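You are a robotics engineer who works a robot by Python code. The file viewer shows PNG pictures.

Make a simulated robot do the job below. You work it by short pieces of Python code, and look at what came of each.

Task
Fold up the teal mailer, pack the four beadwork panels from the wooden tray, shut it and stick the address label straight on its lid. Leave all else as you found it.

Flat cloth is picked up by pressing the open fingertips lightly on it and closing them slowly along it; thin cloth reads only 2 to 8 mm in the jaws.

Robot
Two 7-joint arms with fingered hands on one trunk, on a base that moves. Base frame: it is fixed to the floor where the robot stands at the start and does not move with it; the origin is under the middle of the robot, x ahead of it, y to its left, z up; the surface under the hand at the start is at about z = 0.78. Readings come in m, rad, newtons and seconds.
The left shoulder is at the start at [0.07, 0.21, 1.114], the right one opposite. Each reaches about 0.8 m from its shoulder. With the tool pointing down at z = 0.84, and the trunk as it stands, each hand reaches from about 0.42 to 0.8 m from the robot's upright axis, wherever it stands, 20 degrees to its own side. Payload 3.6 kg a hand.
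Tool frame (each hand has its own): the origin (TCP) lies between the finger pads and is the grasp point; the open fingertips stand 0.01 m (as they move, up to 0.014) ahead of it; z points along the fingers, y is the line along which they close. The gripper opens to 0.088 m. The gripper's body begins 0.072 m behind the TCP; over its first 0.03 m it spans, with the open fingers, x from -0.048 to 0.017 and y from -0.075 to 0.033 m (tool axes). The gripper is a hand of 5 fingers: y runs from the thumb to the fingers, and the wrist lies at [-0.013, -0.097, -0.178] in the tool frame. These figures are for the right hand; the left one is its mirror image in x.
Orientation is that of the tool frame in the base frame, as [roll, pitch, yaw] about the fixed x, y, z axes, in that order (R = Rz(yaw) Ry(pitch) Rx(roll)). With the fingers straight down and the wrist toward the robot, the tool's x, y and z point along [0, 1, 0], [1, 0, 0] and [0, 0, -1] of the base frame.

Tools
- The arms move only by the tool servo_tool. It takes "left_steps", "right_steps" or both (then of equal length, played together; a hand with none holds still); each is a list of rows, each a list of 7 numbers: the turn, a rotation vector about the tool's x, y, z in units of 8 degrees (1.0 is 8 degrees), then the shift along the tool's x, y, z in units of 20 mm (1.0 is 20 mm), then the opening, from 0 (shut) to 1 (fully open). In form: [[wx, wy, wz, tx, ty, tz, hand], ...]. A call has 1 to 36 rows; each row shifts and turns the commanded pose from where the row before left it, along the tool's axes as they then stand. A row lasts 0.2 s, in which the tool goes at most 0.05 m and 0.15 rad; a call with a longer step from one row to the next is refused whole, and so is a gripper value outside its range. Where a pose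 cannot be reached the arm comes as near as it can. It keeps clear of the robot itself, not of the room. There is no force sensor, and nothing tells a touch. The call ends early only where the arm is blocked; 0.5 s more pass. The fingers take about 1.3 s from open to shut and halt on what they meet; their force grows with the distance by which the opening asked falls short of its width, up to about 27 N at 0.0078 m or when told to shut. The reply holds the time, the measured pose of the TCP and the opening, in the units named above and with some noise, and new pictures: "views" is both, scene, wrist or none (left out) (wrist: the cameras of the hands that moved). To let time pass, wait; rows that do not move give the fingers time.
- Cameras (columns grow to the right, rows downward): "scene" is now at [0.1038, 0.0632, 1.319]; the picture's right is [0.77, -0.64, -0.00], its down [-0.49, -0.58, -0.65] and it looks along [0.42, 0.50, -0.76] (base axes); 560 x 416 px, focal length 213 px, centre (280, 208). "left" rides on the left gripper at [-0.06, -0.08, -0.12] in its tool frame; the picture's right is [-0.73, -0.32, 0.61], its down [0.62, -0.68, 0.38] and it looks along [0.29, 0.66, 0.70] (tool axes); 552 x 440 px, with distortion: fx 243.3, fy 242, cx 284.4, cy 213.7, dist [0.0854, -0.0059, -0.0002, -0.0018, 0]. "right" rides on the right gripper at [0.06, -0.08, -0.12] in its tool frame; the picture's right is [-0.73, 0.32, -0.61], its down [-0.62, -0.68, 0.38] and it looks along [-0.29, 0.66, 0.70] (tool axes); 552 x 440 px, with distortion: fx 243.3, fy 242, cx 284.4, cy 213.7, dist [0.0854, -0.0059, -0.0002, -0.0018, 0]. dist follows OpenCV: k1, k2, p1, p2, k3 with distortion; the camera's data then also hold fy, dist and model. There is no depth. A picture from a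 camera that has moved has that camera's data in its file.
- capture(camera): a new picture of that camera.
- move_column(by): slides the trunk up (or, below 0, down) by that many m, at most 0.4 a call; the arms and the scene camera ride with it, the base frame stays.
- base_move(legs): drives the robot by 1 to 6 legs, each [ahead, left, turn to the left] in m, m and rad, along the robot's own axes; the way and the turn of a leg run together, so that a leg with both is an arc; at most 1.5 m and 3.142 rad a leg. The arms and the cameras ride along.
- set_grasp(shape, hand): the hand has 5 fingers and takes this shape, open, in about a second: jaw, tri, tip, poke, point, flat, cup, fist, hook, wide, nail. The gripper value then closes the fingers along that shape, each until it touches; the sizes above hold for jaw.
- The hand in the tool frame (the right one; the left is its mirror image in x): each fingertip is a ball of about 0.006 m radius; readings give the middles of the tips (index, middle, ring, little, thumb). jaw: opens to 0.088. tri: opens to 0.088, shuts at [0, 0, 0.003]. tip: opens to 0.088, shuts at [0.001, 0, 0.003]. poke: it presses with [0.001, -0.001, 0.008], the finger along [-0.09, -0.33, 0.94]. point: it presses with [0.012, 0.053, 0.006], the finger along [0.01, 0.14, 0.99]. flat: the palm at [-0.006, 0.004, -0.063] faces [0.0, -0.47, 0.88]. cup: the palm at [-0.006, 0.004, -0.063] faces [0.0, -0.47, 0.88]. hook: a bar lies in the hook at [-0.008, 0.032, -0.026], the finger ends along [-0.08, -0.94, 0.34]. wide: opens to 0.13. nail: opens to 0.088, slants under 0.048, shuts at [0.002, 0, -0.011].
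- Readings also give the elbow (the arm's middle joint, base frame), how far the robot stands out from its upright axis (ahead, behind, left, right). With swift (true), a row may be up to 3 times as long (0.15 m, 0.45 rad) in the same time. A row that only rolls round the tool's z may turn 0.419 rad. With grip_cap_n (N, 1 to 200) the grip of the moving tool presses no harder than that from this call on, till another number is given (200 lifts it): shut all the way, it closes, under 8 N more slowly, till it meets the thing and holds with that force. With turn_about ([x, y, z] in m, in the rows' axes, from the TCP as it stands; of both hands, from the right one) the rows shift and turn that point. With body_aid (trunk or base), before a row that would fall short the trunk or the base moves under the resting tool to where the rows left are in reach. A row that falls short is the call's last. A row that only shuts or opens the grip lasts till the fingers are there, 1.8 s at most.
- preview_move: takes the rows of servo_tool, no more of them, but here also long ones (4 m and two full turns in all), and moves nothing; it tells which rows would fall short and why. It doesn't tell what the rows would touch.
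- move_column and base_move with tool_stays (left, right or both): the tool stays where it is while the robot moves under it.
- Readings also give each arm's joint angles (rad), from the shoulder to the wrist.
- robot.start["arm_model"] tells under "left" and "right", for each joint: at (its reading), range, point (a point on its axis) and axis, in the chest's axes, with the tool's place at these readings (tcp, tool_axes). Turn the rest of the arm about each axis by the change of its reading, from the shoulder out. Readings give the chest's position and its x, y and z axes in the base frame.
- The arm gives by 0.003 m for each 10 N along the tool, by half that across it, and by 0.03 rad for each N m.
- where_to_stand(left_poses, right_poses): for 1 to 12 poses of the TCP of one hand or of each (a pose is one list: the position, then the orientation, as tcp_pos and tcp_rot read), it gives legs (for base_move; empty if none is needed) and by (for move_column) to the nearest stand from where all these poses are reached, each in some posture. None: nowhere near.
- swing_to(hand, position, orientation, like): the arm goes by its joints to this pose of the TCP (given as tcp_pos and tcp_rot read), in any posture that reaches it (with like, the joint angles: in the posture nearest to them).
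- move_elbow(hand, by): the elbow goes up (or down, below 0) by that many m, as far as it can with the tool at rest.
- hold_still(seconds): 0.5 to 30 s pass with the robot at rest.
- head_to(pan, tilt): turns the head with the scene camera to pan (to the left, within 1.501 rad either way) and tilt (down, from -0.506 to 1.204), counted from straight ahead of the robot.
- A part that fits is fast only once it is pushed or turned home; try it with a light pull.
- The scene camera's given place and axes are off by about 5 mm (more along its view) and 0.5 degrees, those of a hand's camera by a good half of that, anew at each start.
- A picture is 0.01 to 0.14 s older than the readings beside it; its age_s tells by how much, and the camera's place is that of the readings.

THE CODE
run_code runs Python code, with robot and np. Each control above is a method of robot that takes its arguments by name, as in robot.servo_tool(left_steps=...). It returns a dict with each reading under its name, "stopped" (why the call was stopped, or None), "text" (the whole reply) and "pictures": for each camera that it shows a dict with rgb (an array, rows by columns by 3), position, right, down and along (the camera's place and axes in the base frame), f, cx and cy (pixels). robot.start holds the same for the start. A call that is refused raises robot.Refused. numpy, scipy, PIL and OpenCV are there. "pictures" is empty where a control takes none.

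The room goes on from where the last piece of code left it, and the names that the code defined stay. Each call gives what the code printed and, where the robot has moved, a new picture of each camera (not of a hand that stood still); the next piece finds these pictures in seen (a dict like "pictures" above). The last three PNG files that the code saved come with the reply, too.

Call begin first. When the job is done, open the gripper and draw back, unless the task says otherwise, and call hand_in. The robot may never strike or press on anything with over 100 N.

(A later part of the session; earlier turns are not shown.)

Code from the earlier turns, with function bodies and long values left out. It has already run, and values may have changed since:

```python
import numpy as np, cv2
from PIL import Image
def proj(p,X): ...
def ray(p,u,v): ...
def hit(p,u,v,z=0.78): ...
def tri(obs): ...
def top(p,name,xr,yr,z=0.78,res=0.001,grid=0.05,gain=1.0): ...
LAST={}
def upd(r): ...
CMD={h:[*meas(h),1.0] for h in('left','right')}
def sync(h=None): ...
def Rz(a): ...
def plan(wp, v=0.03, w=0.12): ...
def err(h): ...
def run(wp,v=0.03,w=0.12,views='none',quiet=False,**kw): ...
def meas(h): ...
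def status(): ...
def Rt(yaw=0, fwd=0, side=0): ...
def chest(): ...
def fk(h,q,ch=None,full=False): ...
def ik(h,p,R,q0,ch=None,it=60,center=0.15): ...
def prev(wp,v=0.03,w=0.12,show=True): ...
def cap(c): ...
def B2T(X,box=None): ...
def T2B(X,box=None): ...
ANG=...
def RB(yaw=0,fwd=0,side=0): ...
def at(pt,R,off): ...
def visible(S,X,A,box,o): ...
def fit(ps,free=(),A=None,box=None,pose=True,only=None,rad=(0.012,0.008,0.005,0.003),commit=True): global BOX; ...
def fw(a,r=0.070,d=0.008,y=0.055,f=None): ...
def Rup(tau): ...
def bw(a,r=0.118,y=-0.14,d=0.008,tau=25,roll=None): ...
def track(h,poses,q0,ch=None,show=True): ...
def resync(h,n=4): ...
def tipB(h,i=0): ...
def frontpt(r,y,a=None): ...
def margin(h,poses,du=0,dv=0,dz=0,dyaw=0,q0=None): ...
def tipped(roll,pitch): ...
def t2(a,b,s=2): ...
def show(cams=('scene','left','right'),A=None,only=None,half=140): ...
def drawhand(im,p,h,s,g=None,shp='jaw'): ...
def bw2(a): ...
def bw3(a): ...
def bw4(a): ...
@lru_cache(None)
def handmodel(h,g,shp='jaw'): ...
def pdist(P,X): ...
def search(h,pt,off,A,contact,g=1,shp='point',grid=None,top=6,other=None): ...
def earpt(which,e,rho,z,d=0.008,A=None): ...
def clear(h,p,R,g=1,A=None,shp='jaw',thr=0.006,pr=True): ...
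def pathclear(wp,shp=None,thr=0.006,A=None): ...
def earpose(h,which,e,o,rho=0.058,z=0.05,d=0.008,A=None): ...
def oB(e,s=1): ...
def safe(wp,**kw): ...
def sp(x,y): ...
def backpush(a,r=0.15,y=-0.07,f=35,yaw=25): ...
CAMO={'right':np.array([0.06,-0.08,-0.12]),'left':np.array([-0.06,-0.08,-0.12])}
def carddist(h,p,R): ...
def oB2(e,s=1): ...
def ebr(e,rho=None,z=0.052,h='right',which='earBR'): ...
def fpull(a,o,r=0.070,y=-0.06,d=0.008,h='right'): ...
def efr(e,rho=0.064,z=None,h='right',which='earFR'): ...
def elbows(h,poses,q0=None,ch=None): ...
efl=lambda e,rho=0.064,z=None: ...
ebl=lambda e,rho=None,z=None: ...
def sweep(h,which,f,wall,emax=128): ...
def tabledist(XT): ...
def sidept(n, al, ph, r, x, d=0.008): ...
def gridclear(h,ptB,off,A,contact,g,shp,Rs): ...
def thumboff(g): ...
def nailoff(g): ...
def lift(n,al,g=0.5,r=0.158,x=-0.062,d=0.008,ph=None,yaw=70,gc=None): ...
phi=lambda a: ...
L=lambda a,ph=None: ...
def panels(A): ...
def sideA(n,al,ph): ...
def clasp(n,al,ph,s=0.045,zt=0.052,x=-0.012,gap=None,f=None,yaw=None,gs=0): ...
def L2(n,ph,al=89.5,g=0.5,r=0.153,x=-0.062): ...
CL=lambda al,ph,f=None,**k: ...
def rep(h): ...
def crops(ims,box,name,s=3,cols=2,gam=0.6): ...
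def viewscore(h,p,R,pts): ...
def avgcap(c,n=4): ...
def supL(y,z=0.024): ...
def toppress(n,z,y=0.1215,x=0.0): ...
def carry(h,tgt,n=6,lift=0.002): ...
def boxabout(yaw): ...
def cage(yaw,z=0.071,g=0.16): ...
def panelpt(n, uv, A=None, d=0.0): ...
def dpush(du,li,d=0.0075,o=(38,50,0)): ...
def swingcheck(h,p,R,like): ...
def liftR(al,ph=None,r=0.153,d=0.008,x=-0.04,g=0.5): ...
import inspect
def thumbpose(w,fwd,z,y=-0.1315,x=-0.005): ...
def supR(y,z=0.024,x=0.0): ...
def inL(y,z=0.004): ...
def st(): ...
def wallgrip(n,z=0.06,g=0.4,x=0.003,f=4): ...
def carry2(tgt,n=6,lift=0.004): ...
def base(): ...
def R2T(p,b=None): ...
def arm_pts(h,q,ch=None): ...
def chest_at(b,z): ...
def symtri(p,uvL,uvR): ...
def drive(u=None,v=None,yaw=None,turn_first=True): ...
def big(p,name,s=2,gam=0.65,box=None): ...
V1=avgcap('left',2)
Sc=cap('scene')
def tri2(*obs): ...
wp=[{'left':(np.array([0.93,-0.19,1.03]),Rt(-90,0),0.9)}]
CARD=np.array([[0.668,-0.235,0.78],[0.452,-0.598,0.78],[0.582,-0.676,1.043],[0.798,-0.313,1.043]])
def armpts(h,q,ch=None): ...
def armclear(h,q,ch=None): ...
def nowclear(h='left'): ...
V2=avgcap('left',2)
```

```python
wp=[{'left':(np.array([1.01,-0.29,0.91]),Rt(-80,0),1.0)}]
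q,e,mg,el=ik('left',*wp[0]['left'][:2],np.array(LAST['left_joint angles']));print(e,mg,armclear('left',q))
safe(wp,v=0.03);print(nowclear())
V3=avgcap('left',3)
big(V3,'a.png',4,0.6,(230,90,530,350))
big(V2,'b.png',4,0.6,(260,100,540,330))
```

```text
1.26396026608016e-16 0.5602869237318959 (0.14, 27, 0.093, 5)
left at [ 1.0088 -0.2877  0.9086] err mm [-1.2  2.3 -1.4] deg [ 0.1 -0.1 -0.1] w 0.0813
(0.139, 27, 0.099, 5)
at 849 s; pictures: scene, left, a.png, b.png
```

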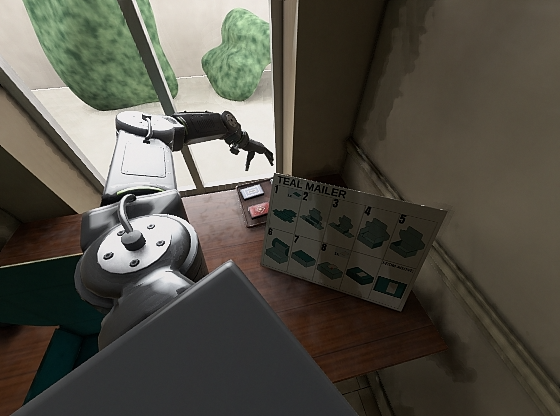

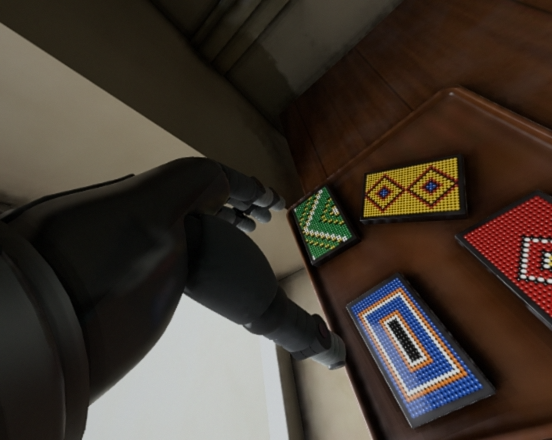

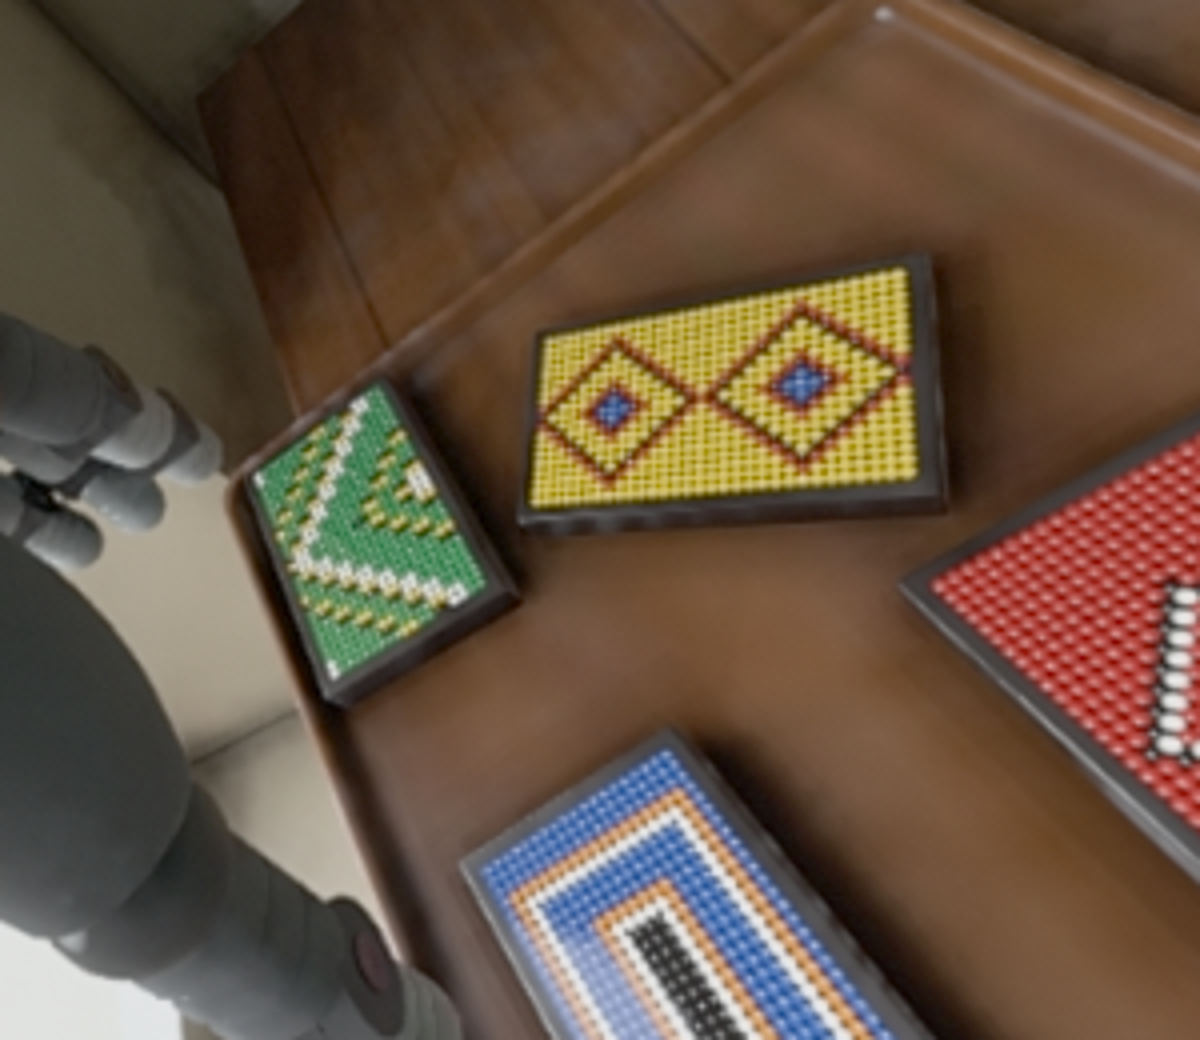

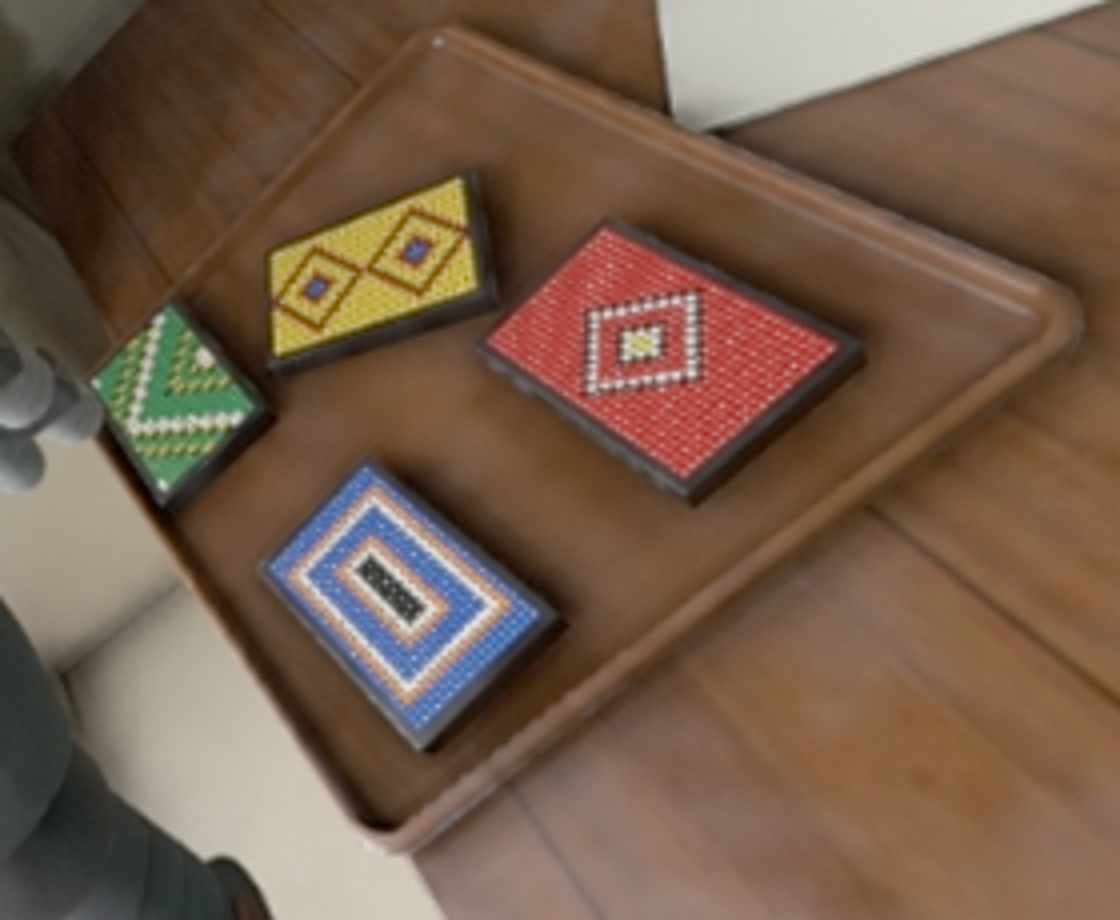

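```python
c3=lambda x,y:(V3,(230+x/4-0.5+0.125,90+y/4-0.5+0.125));c2=lambda x,y:(V2,(260+x/4-0.5+0.125,100+y/4-0.5+0.125))
for n,a,b_ in [('blue nr',(672,745),(367,463)),('blue fr',(478,866),(270,568)),('yel1',(541,337),(271,253)),('yel2',(906,266),(463,176)),('yel3',(919,480),(478,290)),('yel4',(531,508),(276,358)),
  ('gr nr',(375,388),(170,304)),('gr fr',(253,473),(93,380)),('gr fl',(333,680),(165,493)),('gr nl',(486,581),(254,403)),('red fr',(928,583),(488,342)),('yel bottom',(945,510),(497,303)),('gr nl bottom',(520,598),(272,413)),('tray hl',(884,14),(438,41)),('tray outer nr',(895,-12),(445,22)),('table far right',(200,97),(14,152))]:
    print(n,tri2(c3(*a),c2(*b_)))
top(V3,'a.png',(0.82,1.10),(-0.47,-0.17),z=0.80,res=0.0003,gain=1.6,grid=0.02)
top(V2,'b.png',(0.80,1.10),(-0.47,-0.15),z=0.80,res=0.0003,gain=1.4,grid=0.02)
```

```text
blue nr (array([ 0.977 , -0.2921,  0.797 ]), [0.0, 0.0])
blue fr (array([ 1.0287, -0.2831,  0.7943]), [0.0007, 0.0007])
yel1 (array([ 0.9589, -0.4134,  0.7903]), [0.0007, 0.0007])
yel2 (array([ 0.8849, -0.3756,  0.79  ]), [0.0001, 0.0001])
yel3 (array([ 0.9098, -0.326 ,  0.7922]), [0.0004, 0.0004])
yel4 (array([ 0.9829, -0.3652,  0.789 ]), [0.0003, 0.0003])
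gr nr (array([ 1.0069, -0.422 ,  0.8002]), [0.0012, 0.0012])
gr fr (array([ 1.0579, -0.4222,  0.7965]), [0.0013, 0.0013])
gr fl (array([ 1.0521, -0.3427,  0.7939]), [0.0007, 0.0007])
gr nl (array([ 0.9995, -0.347 ,  0.7975]), [0.0006, 0.0006])
red fr (array([ 0.9197, -0.3056,  0.7919]), [0.0002, 0.0002])
yel bottom (array([ 0.9085, -0.3201,  0.787 ]), [0.0002, 0.0002])
gr nl bottom (array([ 0.9959, -0.3422,  0.7905]), [0.0005, 0.0005])
tray hl (array([ 0.851 , -0.4507,  0.7842]), [0.0006, 0.0006])
tray outer nr (array([ 0.843 , -0.4612,  0.7798]), [0.0002, 0.0002])
table far right (array([ 1.0471, -0.6702,  0.7681]), [0.0034, 0.0034])
at 849 s; pictures: a.png, b.png
```

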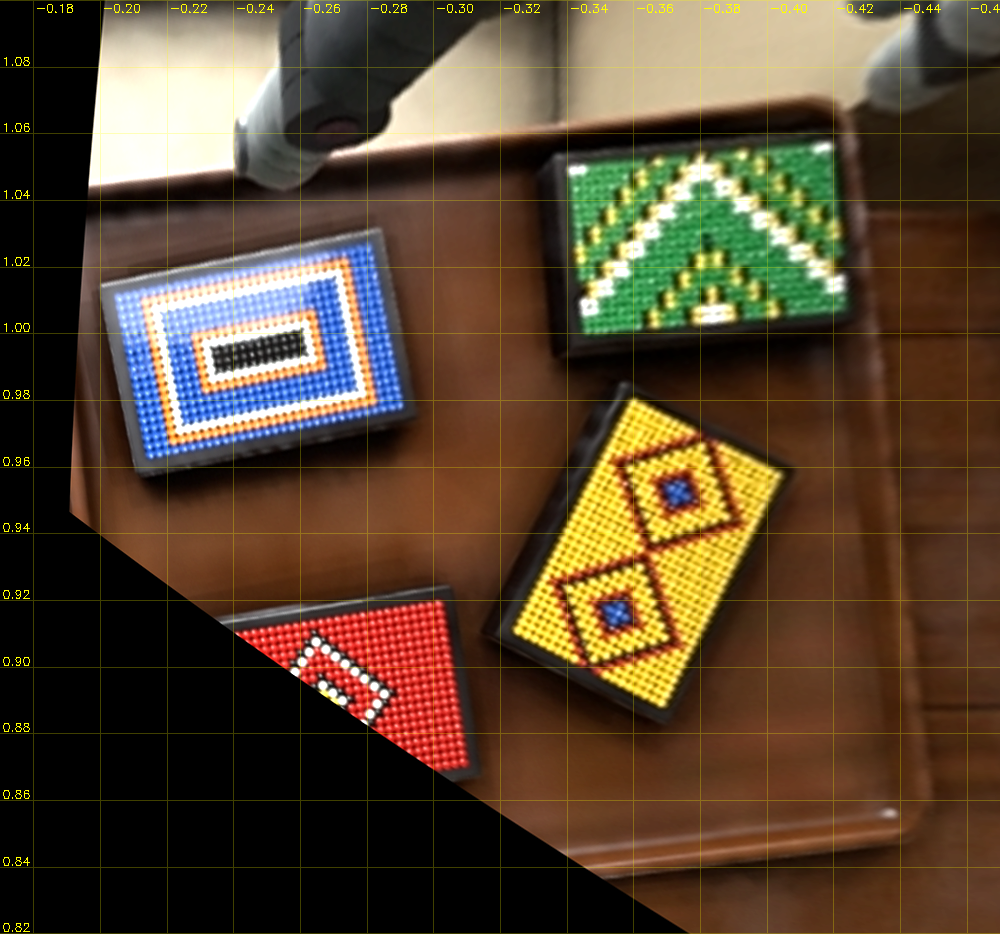

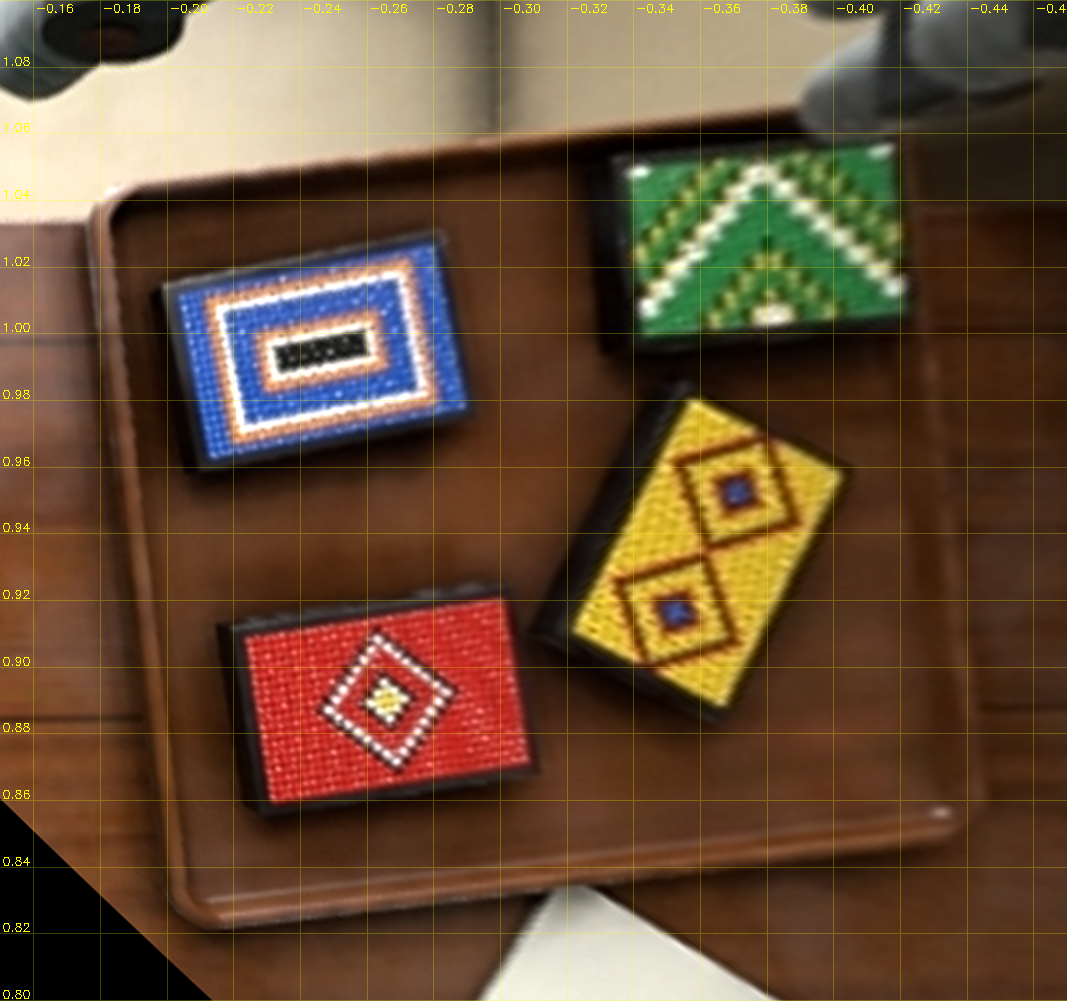

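```python
def rect(p,c,z,half=0.06,res=0.0005):
    a=np.arange(half,-half,-res);X,Y=np.meshgrid(c[0]+a,c[1]+a,indexing='ij')
    uv=proj(p,np.stack([X,Y,np.full_like(X,z)],-1)).astype(np.float32)
    return cv2.remap(np.asarray(p['rgb'],np.float32),uv[...,0],uv[...,1],cv2.INTER_LINEAR)
for n,uv in [('red',(260+641/4,100+344/4)),('blue',(260+392/4,100+590/4)),('yel',(260+365/4,100+270/4)),('green',(260+170/4,100+400/4))]:
    out=[]
    for other in (V1,V3):
        best=[]
        for z in np.arange(0.78,0.812,0.001):
            c=hit(V2,*uv,z);A=cv2.GaussianBlur(rect(V2,c,z,0.024),(0,0),2);B_=cv2.GaussianBlur(rect(other,c,z,0.027),(0,0),2)
            m=cv2.matchTemplate(B_,A,cv2.TM_CCOEFF_NORMED);i=np.unravel_index(m.argmax(),m.shape)
            best.append((np.hypot(i[0]-6,i[1]-6)*0.5-m.max(),round(z,3),round(float(m.max()),2),i))
        out.append(min(best)[1:])
    print(n,out,np.round(hit(V2,*uv,0.795),4))
def cardpoly(L,Rr):
    L=np.array(L);Rr=np.array(Rr);d=(L-Rr)/np.linalg.norm(L-Rr);nb=np.array([d[1],-d[0]])*0.152
    return np.array([[*L,0.78],[*Rr,0.78],[*(Rr+nb),1.043],[*(L+nb),1.043]])
CARDN=CARD.copy()
def rot_card(ang): # about right end
    a=np.radians(ang);return cardpoly(CARDN[1,:2]+0.423*np.array([np.sin(a),np.cos(a)]),CARDN[1,:2])
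for ang in (19,12,6):
    CARD=rot_card(ang);print('card',ang,np.round(CARD[[0,3]],3).tolist())
    for b,z in [((0.248,-0.171,-60),1.2),((0.25,-0.10,-60),1.2)]:
        ch=chest_at(b,z)
        for n,P,y in [('red',(0.86,-0.255),2),('blue',(0.965,-0.25),4),('yel',(0.89,-0.36),-125),('green',(0.985,-0.385),-3)]:
            q,e,mg,el=ik('left',[*P,0.793],Rt(y,0),np.array([1.2,1.3,-1.5,1.2,2,-0.9,-1.0 if y<-60 else 0.6]),ch,it=80)
            print('  ',b[1],n,np.round(q,2),round(e,3),round(mg,2),np.round(el,2),armclear('left',q,ch))
CARD=CARDN.copy()
```

```text
red [(np.float64(0.799), 0.93, (np.int64(4), np.int64(9))), (np.float64(0.795), 0.21, (np.int64(7), np.int64(6)))] [ 0.8891 -0.2678  0.795 ]
blue [(np.float64(0.799), 0.5, (np.int64(5), np.int64(8))), (np.float64(0.797), 0.89, (np.int64(6), np.int64(6)))] [ 0.9951 -0.247   0.795 ]
yel [(np.float64(0.799), 0.95, (np.int64(4), np.int64(9))), (np.float64(0.792), 0.97, (np.int64(6), np.int64(6)))] [ 0.9341 -0.3648  0.795 ]
green [(np.float64(0.797), 0.97, (np.int64(4), np.int64(8))), (np.float64(0.794), 0.97, (np.int64(4), np.int64(7)))] [ 1.0291 -0.3789  0.795 ]
card 19 [[0.59, -0.198, 0.78], [0.733, -0.248, 1.043]]
   -0.171 red [ 0.83  1.44 -1.57  1.89  0.47 -1.12  2.06] 0.0 0.3 [ 0.75 -0.02  1.16] (0.006, 16, 0.062, 5)
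   -0.171 blue [ 0.89  1.37 -1.54  1.48  0.66 -0.9   1.78] 0.0 0.52 [ 0.75 -0.04  1.15] (0.071, 14, 0.069, 5)
   -0.171 yel [ 0.84  1.05 -1.18  0.86  2.19 -1.13 -1.69] 0.0 0.29 [ 0.75 -0.12  1.09] (0.059, 11, 0.097, 5)
   -0.171 green [ 1.07  1.01 -1.57  1.09  0.77 -0.9   1.52] 0.0 0.52 [ 0.76 -0.15  1.11] (0.024, 12, 0.114, 4)
   -0.1 red [ 1.01  1.25 -1.66  1.78  0.55 -1.21  2.03] 0.0 0.2 [ 0.76 -0.    1.13] (0.009, 16, 0.032, 4)
   -0.1 blue [ 1.01  1.19 -1.58  1.36  0.7  -0.99  1.75] 0.0 0.42 [ 0.76 -0.02  1.13] (0.078, 15, 0.035, 4)
   -0.1 yel [ 0.98  0.81 -1.2   0.56  2.12 -1.19 -1.69] 0.0 0.22 [ 0.74 -0.12  1.08] (0.049, 11, 0.065, 4)
   -0.1 green [ 1.13  0.76 -1.58  0.78  0.84 -0.89  1.42] 0.0 0.52 [ 0.74 -0.15  1.1 ] (0.011, 11, 0.08, 3)
card 12 [[0.54, -0.184, 0.78], [0.689, -0.216, 1.043]]
   -0.171 red [ 0.83  1.44 -1.57  1.89  0.47 -1.12  2.06] 0.0 0.3 [ 0.75 -0.02  1.16] (0.031, 15, 0.062, 5)
   -0.171 blue [ 0.89  1.37 -1.54  1.48  0.66 -0.9   1.78] 0.0 0.52 [ 0.75 -0.04  1.15] (0.092, 13, 0.069, 5)
   -0.171 yel [ 0.84  1.05 -1.18  0.86  2.19 -1.13 -1.69] 0.0 0.29 [ 0.75 -0.12  1.09] (0.055, 7, 0.097, 5)
   -0.171 green [ 1.07  1.01 -1.57  1.09  0.77 -0.9   1.52] 0.0 0.52 [ 0.76 -0.15  1.11] (0.048, 7, 0.114, 4)
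   -0.1 red [ 1.01  1.25 -1.66  1.78  0.55 -1.21  2.03] 0.0 0.2 [ 0.76 -0.    1.13] (0.037, 15, 0.032, 4)
   -0.1 blue [ 1.01  1.19 -1.58  1.36  0.7  -0.99  1.75] 0.0 0.42 [ 0.76 -0.02  1.13] (0.1, 13, 0.035, 4)
   -0.1 yel [ 0.98  0.81 -1.2   0.56  2.12 -1.19 -1.69] 0.0 0.22 [ 0.74 -0.12  1.08] (0.048, 8, 0.065, 4)
   -0.1 green [ 1.13  0.76 -1.58  0.78  0.84 -0.89  1.42] 0.0 0.52 [ 0.74 -0.15  1.1 ] (0.032, 10, 0.08, 3)
card 6 [[0.496, -0.177, 0.78], [0.647, -0.193, 1.043]]
   -0.171 red [ 0.83  1.44 -1.57  1.89  0.47 -1.12  2.06] 0.0 0.3 [ 0.75 -0.02  1.16] (0.064, 14, 0.062, 5)
   -0.171 blue [ 0.89  1.37 -1.54  1.48  0.66 -0.9   1.78] 0.0 0.52 [ 0.75 -0.04  1.15] (0.111, 5, 0.069, 5)
   -0.171 yel [ 0.84  1.05 -1.18  0.86  2.19 -1.13 -1.69] 0.0 0.29 [ 0.75 -0.12  1.09] (0.048, 6, 0.097, 5)
   -0.171 green [ 1.07  1.01 -1.57  1.09  0.77 -0.9   1.52] 0.0 0.52 [ 0.76 -0.15  1.11] (0.047, 6, 0.114, 4)
   -0.1 red [ 1.01  1.25 -1.66  1.78  0.55 -1.21  2.03] 0.0 0.2 [ 0.76 -0.    1.13] (0.07, 15, 0.032, 4)
   -0.1 blue [ 1.01  1.19 -1.58  1.36  0.7  -0.99  1.75] 0.0 0.42 [ 0.76 -0.02  1.13] (0.127, 13, 0.035, 4)
   -0.1 yel [ 0.98  0.81 -1.2   0.56  2.12 -1.19 -1.69] 0.0 0.22 [ 0.74 -0.12  1.08] (0.048, 7, 0.065, 4)
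   -0.1 green [ 1.13  0.76 -1.58  0.78  0.84 -0.89  1.42] 0.0 0.52 [ 0.74 -0.15  1.1 ] (0.041, 7, 0.08, 3)
at 849 s; pictures: none, as the robot has not moved
```

```python
PAN={'red':((0.8891,-0.2672),8.5),'blue':((0.9948,-0.2465),11.5),'yel':((0.934,-0.364),-118),'green':((1.0285,-0.3785),4.5)}
for n,(P,y) in PAN.items():
    res=[]
    for b in [(0.248,-0.171,-60),(0.25,-0.11,-60),(0.24,-0.15,-75)]:
      for z in (1.16,1.21,1.27):
        ch=chest_at(b,z)
        for yy,s in ([(y,0),(y,-10),(y,-20),(y-90,0),(y-180,0)] if n!='yel' else [(y,0),(y+90,0)]):
            q,e,mg,el=ik('left',[*P,0.793],Rt(yy,0,s),np.array([1.0,1.3,-1.5,1.2,2,-0.9,-1.0]) if yy<-60 else np.array([0.9,1.3,-1.5,1.4,0.6,-0.9,1.7]),ch,it=60)
            if e<0.001 and mg>0.15:
                c=armclear('left',q,ch);res.append((min(c[0],c[2]),b,z,yy,s,round(mg,2),c))
    seen_=set();print(n)
    for x in sorted(res,key=lambda x:-x[0]):
        k=(x[3],x[4])
        if k not in seen_ or (x[1]==(0.248,-0.171,-60) and x[2]==1.21): print('   ',x)
        seen_.add(k)
```

```text
red
    (0.081, (0.24, -0.15, -75), 1.27, -81.5, 0, np.float64(0.4), (0.087, 27, 0.081, 7))
    (0.061, (0.248, -0.171, -60), 1.21, -81.5, 0, np.float64(0.44), (0.087, 27, 0.061, 5))
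    (0.035, (0.248, -0.171, -60), 1.21, 8.5, -20, np.float64(0.51), (0.035, 17, 0.061, 5))
    (0.012, (0.24, -0.15, -75), 1.21, 8.5, -10, np.float64(0.44), (0.012, 17, 0.126, 5))
    (0.011, (0.248, -0.171, -60), 1.21, 8.5, -10, np.float64(0.43), (0.011, 17, 0.064, 5))
    (-0.01, (0.248, -0.171, -60), 1.16, 8.5, 0, np.float64(0.2), (-0.01, 17, 0.045, 5))
    (-0.01, (0.248, -0.171, -60), 1.21, 8.5, 0, np.float64(0.27), (-0.01, 17, 0.071, 5))
blue
    (0.104, (0.24, -0.15, -75), 1.21, 11.5, -20, np.float64(0.23), (0.104, 16, 0.124, 5))
    (0.089, (0.248, -0.171, -60), 1.27, 11.5, -10, np.float64(0.77), (0.089, 16, 0.098, 6))
    (0.088, (0.24, -0.15, -75), 1.21, -78.5, 0, np.float64(0.43), (0.155, 12, 0.088, 6))
    (0.076, (0.248, -0.171, -60), 1.21, 11.5, 0, np.float64(0.49), (0.076, 16, 0.078, 5))
    (0.069, (0.248, -0.171, -60), 1.21, 11.5, -10, np.float64(0.67), (0.092, 16, 0.069, 5))
    (0.065, (0.248, -0.171, -60), 1.21, -78.5, 0, np.float64(0.57), (0.167, 13, 0.065, 5))
    (0.063, (0.248, -0.171, -60), 1.21, 11.5, -20, np.float64(0.82), (0.11, 16, 0.063, 5))
yel
    (0.074, (0.248, -0.171, -60), 1.16, -118, 0, np.float64(0.21), (0.074, 12, 0.083, 5))
    (0.024, (0.25, -0.11, -60), 1.16, -28, 0, np.float64(0.57), (0.024, 16, 0.03, 4))
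    (0.02, (0.248, -0.171, -60), 1.21, -28, 0, np.float64(0.73), (0.02, 16, 0.086, 5))
green
    (0.056, (0.248, -0.171, -60), 1.16, 4.5, -20, np.float64(0.74), (0.056, 14, 0.076, 5))
    (0.046, (0.248, -0.171, -60), 1.21, 4.5, -20, np.float64(0.85), (0.046, 14, 0.104, 5))
    (0.038, (0.248, -0.171, -60), 1.16, 4.5, -10, np.float64(0.57), (0.038, 13, 0.084, 5))
    (0.025, (0.248, -0.171, -60), 1.21, 4.5, -10, np.float64(0.68), (0.025, 13, 0.116, 5))
    (0.015, (0.248, -0.171, -60), 1.16, 4.5, 0, np.float64(0.43), (0.015, 13, 0.094, 4))
    (-0.001, (0.248, -0.171, -60), 1.21, 4.5, 0, np.float64(0.55), (-0.001, 13, 0.126, 5))
at 849 s; pictures: none, as the robot has not moved
```

```python
def armpath(wp,h='left'):
    hs,rows,states=plan(wp,0.03,0.12);q=np.array(LAST[h+'_joint angles']);w=(9,9,9,0)
    for p,R,g in states[h]:
        q,e,mg,el=ik(h,p,R,q,it=15,center=0.03);c=armclear(h,q);w=(min(w[0],c[0]),min(w[1],c[2]),min(w[2],round(mg,2)),max(w[3],round(e,4)))
    print('card %.3f box %.3f margin %.2f ikerr %.4f'%w)
def pickpose(n,z,g=0.86,fwd=0,side=0,dyaw=0,dx=0.003):
    P,y=PAN[n];R=Rt(y+dyaw,fwd,side);return at([*P,z],R,np.array([dx,0,0.003])),R,g
def drawpan(p,name,names=None,s=2,box=None,z=0.797,gam=0.65):
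    im=np.array(Image.fromarray((255*(np.asarray(p['rgb'])/255.)**gam).astype('uint8')).resize((p['rgb'].shape[1]*s,p['rgb'].shape[0]*s),Image.BICUBIC))
    for n,(P,y) in PAN.items():
        if names and n not in names: continue
        C=np.array([np.array([*P,z])+Rz(y)@np.array([a*0.029,b_*0.043,0]) for a,b_ in[(1,1),(1,-1),(-1,-1),(-1,1)]])
        uv=(proj(p,C)+0.5)*s-0.5;cv2.polylines(im,[np.round(uv*8).astype(np.int32)],True,(0,255,255),1,cv2.LINE_AA,3)
    if box: im=im[box[1]*s:box[3]*s,box[0]*s:box[2]*s]
    Image.fromarray(im).save(name)
r=upd(robot.move_column(by=-0.05));sync('left');sync('right');print(nowclear())
wp=[{'left':pickpose('yel',0.83)}]
armpath(wp);safe(wp);print(nowclear());status()
V4=avgcap('left',2);drawpan(V4,'a.png')
```

```text
(0.149, 27, 0.075, 4)
card 0.089 box 0.078 margin 0.32 ikerr 0.0000
left at [ 0.9313 -0.3645  0.8341] err mm [-0.  -1.9  1.1] deg [ 0.2 -0.  -0.1] w 0.0797
(0.089, 13, 0.099, 4)
left [ 0.9313 -0.3645  0.8341] z [ 0.  0. -1.] y [-0.47 -0.88 -0.  ] w 0.0797 jaw q [1.367, 1.168, -1.852, 0.916, 2.517, -1.077, -1.62] elbow [ 0.775 -0.118  1.124]
right [ 0.0839 -0.4541  0.4817] z [-0.16  0.05 -0.98] y [ 0.92 -0.34 -0.17] w 0.0259 jaw q [0.002, 0.888, -1.401, 1.325, 2.046, 0.222, -1.309] elbow [-0.087 -0.447  0.947]
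base [ 0.248 -0.171  0.   ] -60.3 chest z 1.1619 out [0.564, 0.267, 0.648, 0.496]
at 855 s; pictures: scene, right, left, a.png
```

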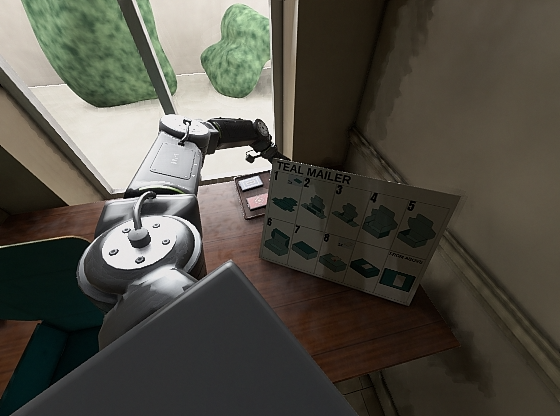

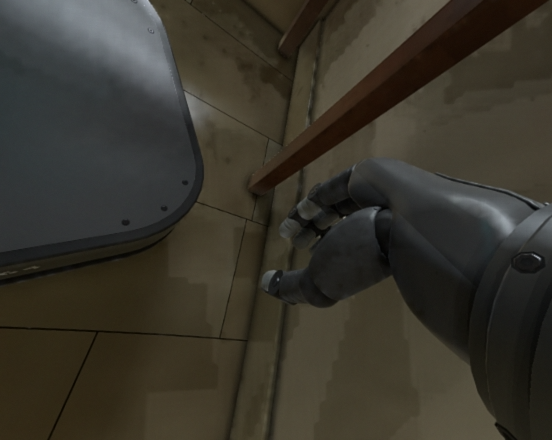

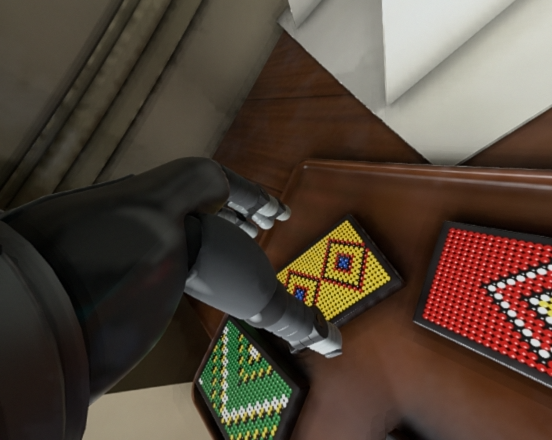

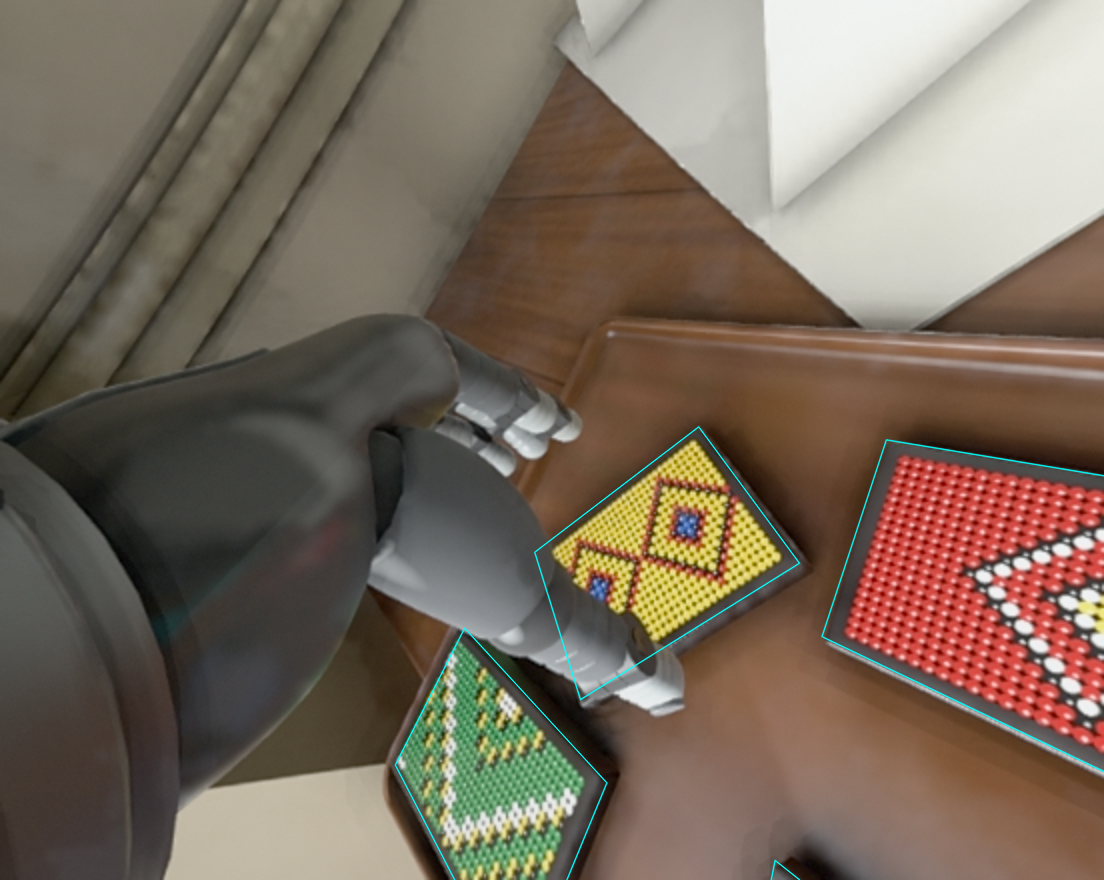

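```python
def tipsT(h='left'):
    p,R=meas(h);return np.round(p+np.array(LAST[h+'_fingertips'])@R.T,4)
for z in (0.797,0.793,0.790):
    safe([{'left':pickpose('yel',z)}],v=0.015,quiet=True);print(z,np.round(err('left')[0]*1000,1),tipsT()[:,2],LAST['left_gripper_width'])
    if err('left')[0][2]>0.0022: break
V5=avgcap('left',2);drawpan(V5,'a.png')
```

```text
0.797 [-0.  -2.7  1.2] [0.7954 0.7984 0.8011 0.814  0.798 ] 0.0797
0.793 [ 0.4 -1.6  0.7] [0.7909 0.7939 0.7966 0.8095 0.7935] 0.0797
0.79 [-0.6 -1.8  1.9] [0.7912 0.7923 0.795  0.808  0.7914] 0.0794
at 857 s; pictures: scene, left, a.png
```

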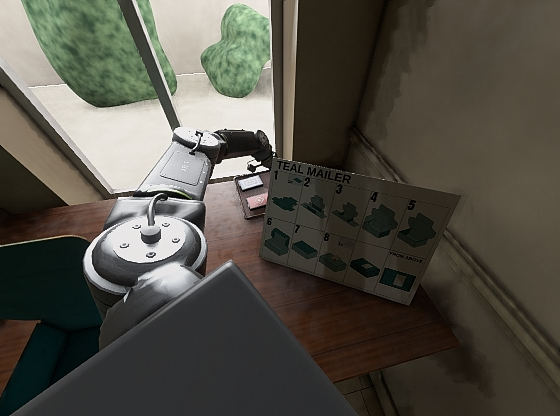

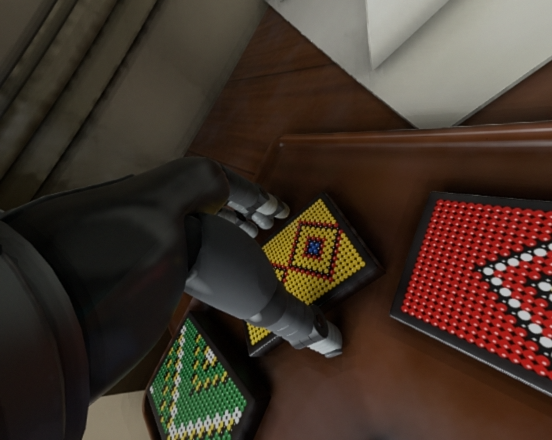

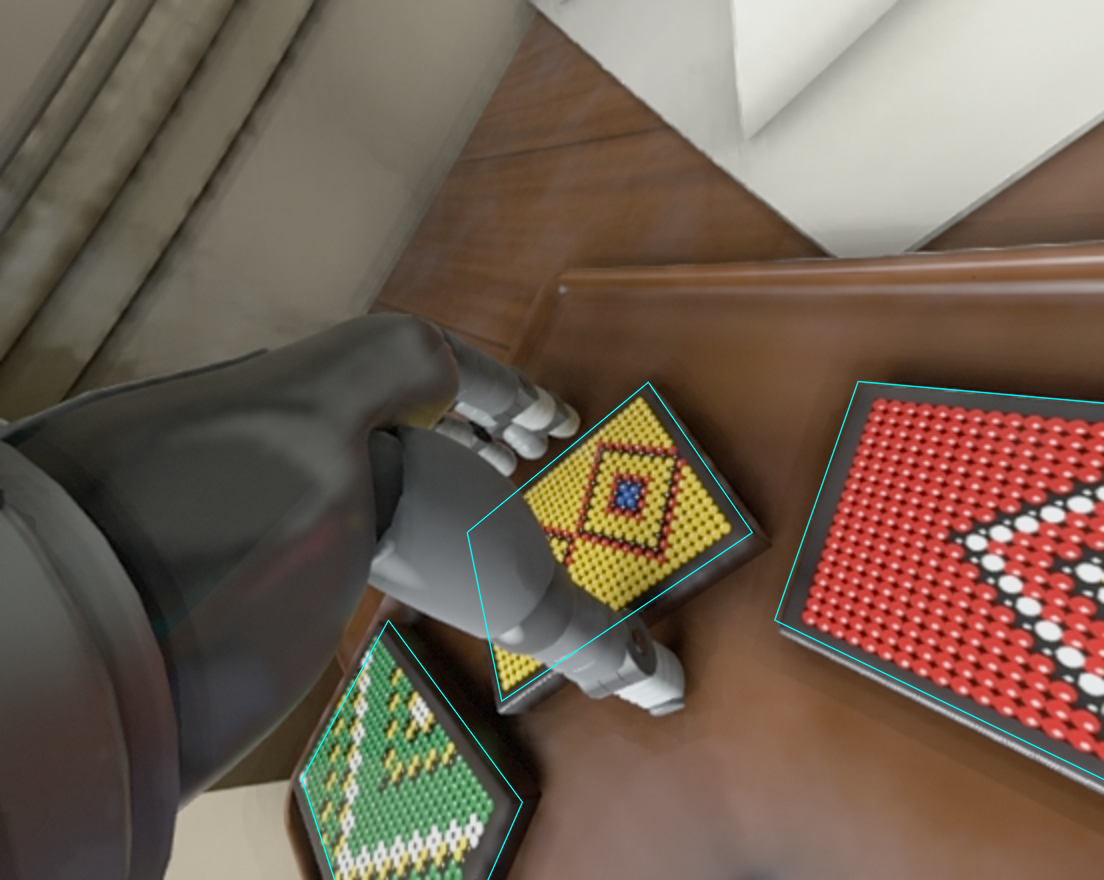

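```python
safe([{'left':pickpose('yel',0.7925)}],v=0.01,quiet=True)
run([{'left':(None,None,0.4),'n':3}],grip_cap_n=10)
r=upd(robot.hold_still(seconds=0.8));print(LAST['left_gripper_width'],tipsT())
p,R,g=CMD['left']
safe([{'left':(p+[0,0,0.015],R,g),'v':0.005},{'left':(p+[0,0,0.06],R,g),'v':0.015}]);print(LAST['left_gripper_width'])
big(cap('left'),'a.png')
```

```text
left at [ 0.9311 -0.3651  0.7958] err mm [-0.3 -2.5  0.3] deg [ 0.4  0.1 -0. ] w 0.0598
0.0591 [[ 0.91   -0.3937  0.791 ]
 [ 0.9229 -0.4009  0.792 ]
 [ 0.9347 -0.4071  0.7954]
 [ 0.9482 -0.4102  0.8054]
 [ 0.9448 -0.3375  0.7932]]
left at [ 0.931  -0.3642  0.855 ] err mm [-0.3 -1.6 -0.5] deg [ 0.4  0.1 -0. ] w 0.0591
0.0591
at 862 s; pictures: scene, left, a.png
```

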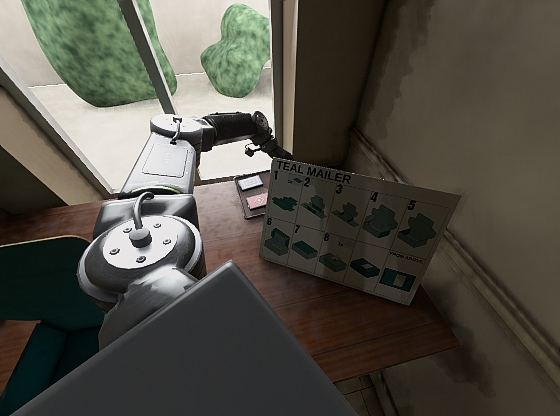

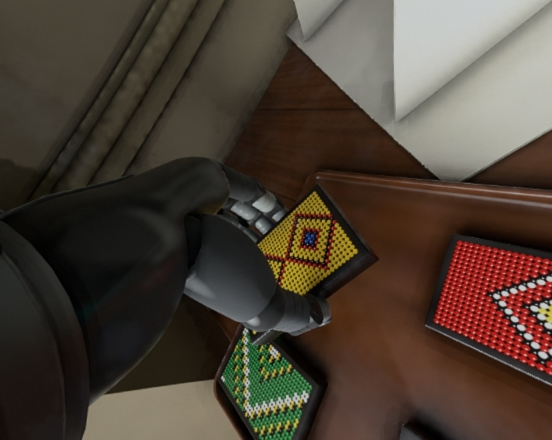

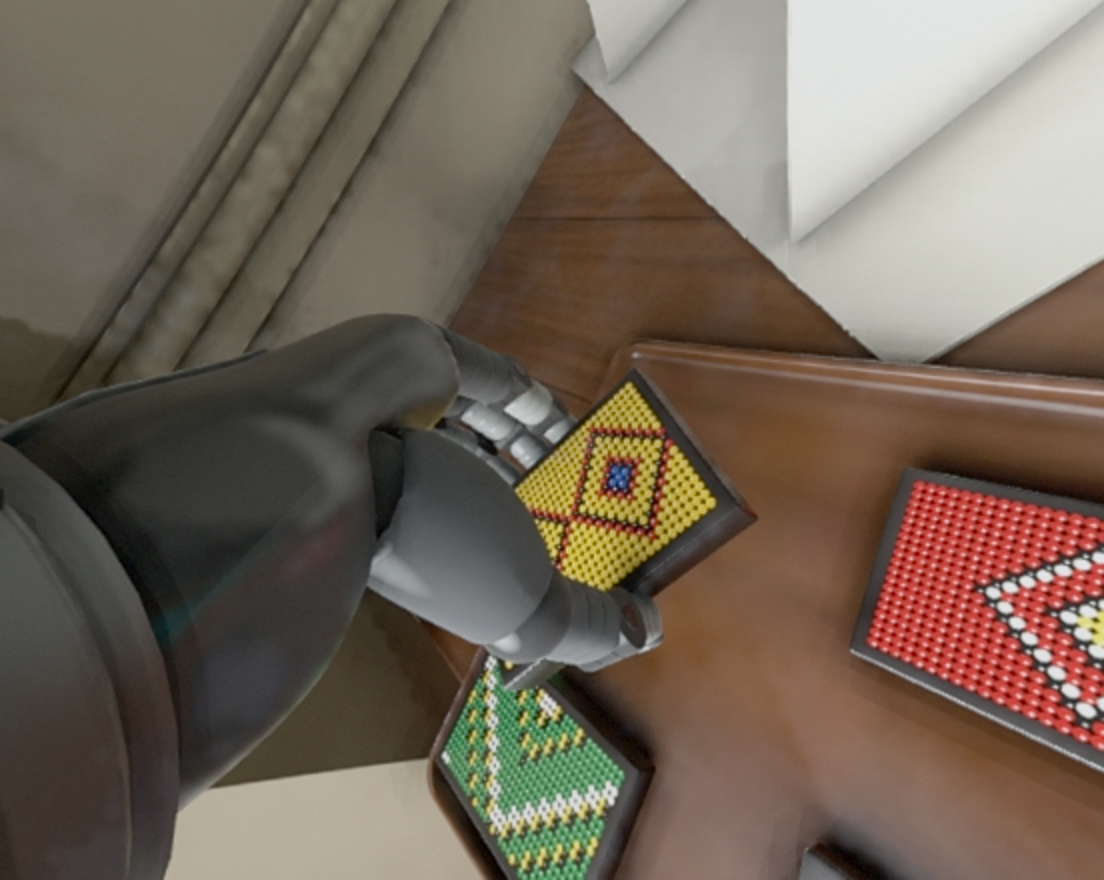

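```python
def drivecheck(tb,n=8,h='left'):
    b0=np.array(base());q=np.array(LAST[h+'_joint angles']);z=chest()[0][2];w=[9,9]
    for t in np.linspace(0,1,n):
        c=armclear(h,q,chest_at(b0*(1-t)+np.array(tb)*t,z));w=[min(w[0],c[0]),min(w[1],c[2])]
    print('drive: card %.3f box %.3f'%tuple(w));return min(w)
wp=[{'left':(np.array([0.94,-0.20,0.88]),Rt(-92,0),None)}]
armpath(wp);safe(wp,v=0.025,w=0.08)
r=upd(robot.move_column(by=0.12));sync('left');sync('right');print(CMD['left'][2],LAST['left_gripper_width'])
CMD['left'][2]=0.4
wp=[{'left':(np.array([0.85,-0.16,1.0]),Rt(-90,0),None)}]
armpath(wp);safe(wp,v=0.025);print(nowclear())
for b in [(-0.03,-0.15,-60),(0.0,-0.12,-60),(-0.05,-0.1,-60)]:
    drivecheck(b);ch=chest_at(b,chest()[0][2]);q=np.array(LAST['left_joint angles'])
    for y,z in [(0.03,0.15),(0.03,0.012),(-0.045,0.012)]:
        q,e,mg,el=ik('left',B2T([0.015,y,z]),RB(-90,0),q,ch,it=60);print(b,np.round(q,2),round(e,3),round(mg,2),np.round(el,2),armclear('left',q,ch))
status()
```

```text
card 0.118 box 0.025 margin 0.35 ikerr 0.0000
left at [ 0.9397 -0.2016  0.8799] err mm [-0.3 -1.6 -0.1] deg [ 0.3 -0.2 -0.1] w 0.0553
0.4 0.0553
card 0.106 box 0.130 margin 0.53 ikerr 0.0000
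left at [ 0.8511 -0.1626  1.001 ] err mm [ 1.1 -2.6  1. ] deg [-0.   0.3 -0.1] w 0.0548
(0.104, 36, 0.136, 5)
drive: card 0.087 box 0.063
(-0.03, -0.15, -60) [ 1.61  2.39 -2.18  1.22  2.45 -1.23 -2.04] 0.0 0.17 [0.28 0.19 1.26] (0.395, 54, 0.038, 19)
(-0.03, -0.15, -60) [ 2.29  2.39 -2.4   0.67  2.05 -1.35 -2.22] 0.0 0.06 [0.31 0.13 1.13] (0.362, 63, 0.017, 24)
(-0.03, -0.15, -60) [ 2.15  2.43 -2.47  1.1   2.1  -1.1  -1.98] 0.0 0.1 [0.28 0.15 1.14] (0.293, 63, 0.025, 17)
drive: card 0.095 box 0.039
(0.0, -0.12, -60) [ 1.5   2.46 -2.19  1.47  2.47 -1.08 -2.01] 0.0 0.1 [0.28 0.23 1.28] (0.395, 54, 0.038, 19)
(0.0, -0.12, -60) [ 2.08  2.47 -2.46  1.04  2.17 -1.15 -2.11] 0.0 0.1 [0.3  0.19 1.15] (0.362, 63, 0.017, 24)
(0.0, -0.12, -60) [ 2.02  2.46 -2.52  1.33  2.14 -0.94 -1.91] 0.0 0.04 [0.3  0.2  1.16] (0.293, 63, 0.025, 17)
drive: card 0.095 box 0.031
(-0.05, -0.1, -60) [ 1.61  2.35 -2.16  1.35  2.4  -1.13 -1.91] 0.0 0.21 [0.27 0.23 1.26] (0.395, 54, 0.038, 19)
(-0.05, -0.1, -60) [ 2.26  2.39 -2.44  0.88  2.06 -1.23 -2.06] 0.0 0.12 [0.29 0.19 1.13] (0.362, 63, 0.017, 24)
(-0.05, -0.1, -60) [ 2.21  2.39 -2.51  1.19  2.03 -1.04 -1.83] 0.0 0.06 [0.28 0.19 1.13] (0.293, 63, 0.025, 17)
left [ 0.8511 -0.1626  1.001 ] z [-0.01 -0.   -1.  ] y [-0. -1.  0.] w 0.0548 jaw q [1.29, 2.035, -1.756, 1.82, 2.251, -0.73, -1.162] elbow [0.662 0.107 1.305]
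right [ 0.0837 -0.4525  0.5994] z [-0.16  0.05 -0.98] y [ 0.92 -0.34 -0.17] w 0.0259 jaw q [0.01, 0.892, -1.415, 1.33, 2.054, 0.229, -1.311] elbow [-0.09  -0.451  1.066]
base [ 0.248 -0.171  0.   ] -60.3 chest z 1.2801 out [0.351, 0.267, 0.646, 0.496]
at 868 s; pictures: scene, right, left
```

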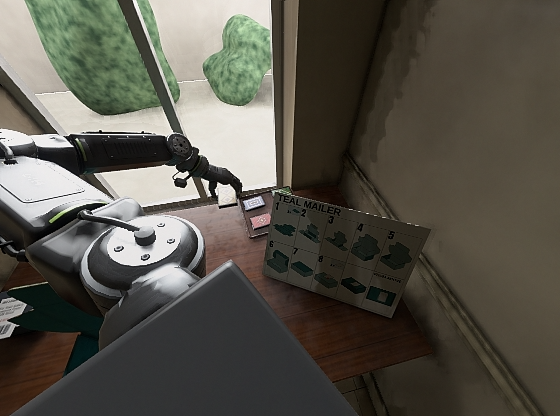

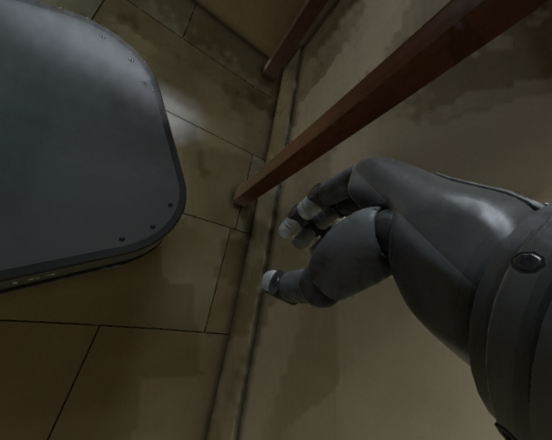

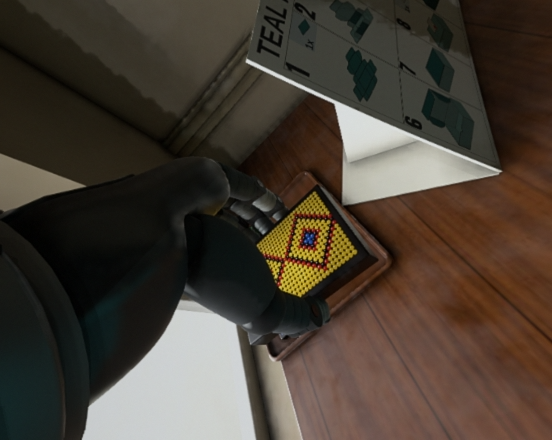

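```python
print(np.array(LAST['left_fingertips']))
def fullclear(h,q,ch=None):
    X,r,p,R=armpts(h,q,ch);S,N=handmodel(h,1.0,'jaw')
    PP=np.array([[a*0.045,b_*0.045,0.005] for a in(-1,0,1) for b_ in(-1,0,1)])
    XH=np.vstack([X,p+S[:,:3]@R.T,p+PP@R.T]);rr=np.r_[r,S[:,3],[0.008]*9];XB=T2B(XH)
    return float((pdist(CARD,XH)-rr).min()),float(np.min([pdist(P,XB)-rr for n,P in panels(ANG).items() if not n.startswith('slot')]))
def drivecheck(tbs,n=8,h='left'):
    b0=np.array(base());q=np.array(LAST[h+'_joint angles']);z=chest()[0][2];out=[]
    for tb in tbs:
        w=np.min([fullclear(h,q,chest_at(b0*(1-t)+np.array(tb)*t,z)) for t in np.linspace(0,1,n)],0);print('drive to',tb,'card %.3f box %.3f'%tuple(w));b0=np.array(tb);out.append(w.min())
    return min(out)
PS=(-0.07,-0.12,-28)
drivecheck([(-0.07,-0.15,-60),PS])
ch=chest_at(PS,chest()[0][2]);q=np.array(LAST['left_joint angles']);print(fk('left',q,ch)[0])
for y,z in [(0.03,0.15),(0.03,0.012),(-0.045,0.012)]:
    q,e,mg,el=ik('left',B2T([0.015,y,z]),RB(-90,0),q,ch,it=60);print(np.round(q,2),round(e,3),round(mg,2),np.round(el,2),armclear('left',q,ch))
    clear('left',B2T([0.015,y,z]),RB(-90,0),0.8,thr=0.02)
print(armpts('right',np.array(LAST['right_joint angles']),ch)[0][:,1].min())
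```

```text
[[-0.0058  0.035   0.0041]
 [ 0.0089  0.0346  0.0028]
 [ 0.0229  0.0354  0.0001]
 [ 0.0363  0.0317 -0.0099]
 [-0.0002 -0.0312  0.0032]]
drive to (-0.07, -0.15, -60) card 0.086 box 0.033
drive to (-0.07, -0.12, -28) card 0.194 box 0.022
[0.42877164 0.20984414 1.00240606]
[ 1.08  1.5  -1.65  1.26  2.49 -1.02 -1.78] 0.0 0.37 [0.27 0.28 1.26] (0.395, 54, 0.038, 19)
    {}
[ 0.47  1.1  -1.04  0.75  2.4  -1.08 -2.02] 0.0 0.34 [0.29 0.22 1.14] (0.362, 63, 0.017, 24)
    {'thumb-base': 0, 'middle-base': 0, 'index-base': 1, 'ring-base': 3, 'middle-table': 3, 'thumb-table': 4, 'index-table': 4, 'ring-table': 6, 'little-base': 17}
[ 0.39  1.07 -0.86  1.    2.15 -0.95 -1.75] 0.0 0.46 [0.28 0.22 1.13] (0.293, 63, 0.025, 17)
    {'thumb-base': 0, 'middle-base': 0, 'index-base': 1, 'ring-base': 3, 'middle-table': 3, 'thumb-table': 4, 'index-table': 4, 'ring-table': 6, 'little-base': 17, 'little-stripR': 17, 'ring-inR': 17, 'middle-inR': 17, 'little-inR': 17, 'index-inR': 17, 'ring-stripR': 18, 'middle-stripR': 18, 'index-stripR': 18, 'palm-stripR': 19, 'palm-inR': 19}
-0.5368326923443305
at 868 s; pictures: none, as the robot has not moved
```

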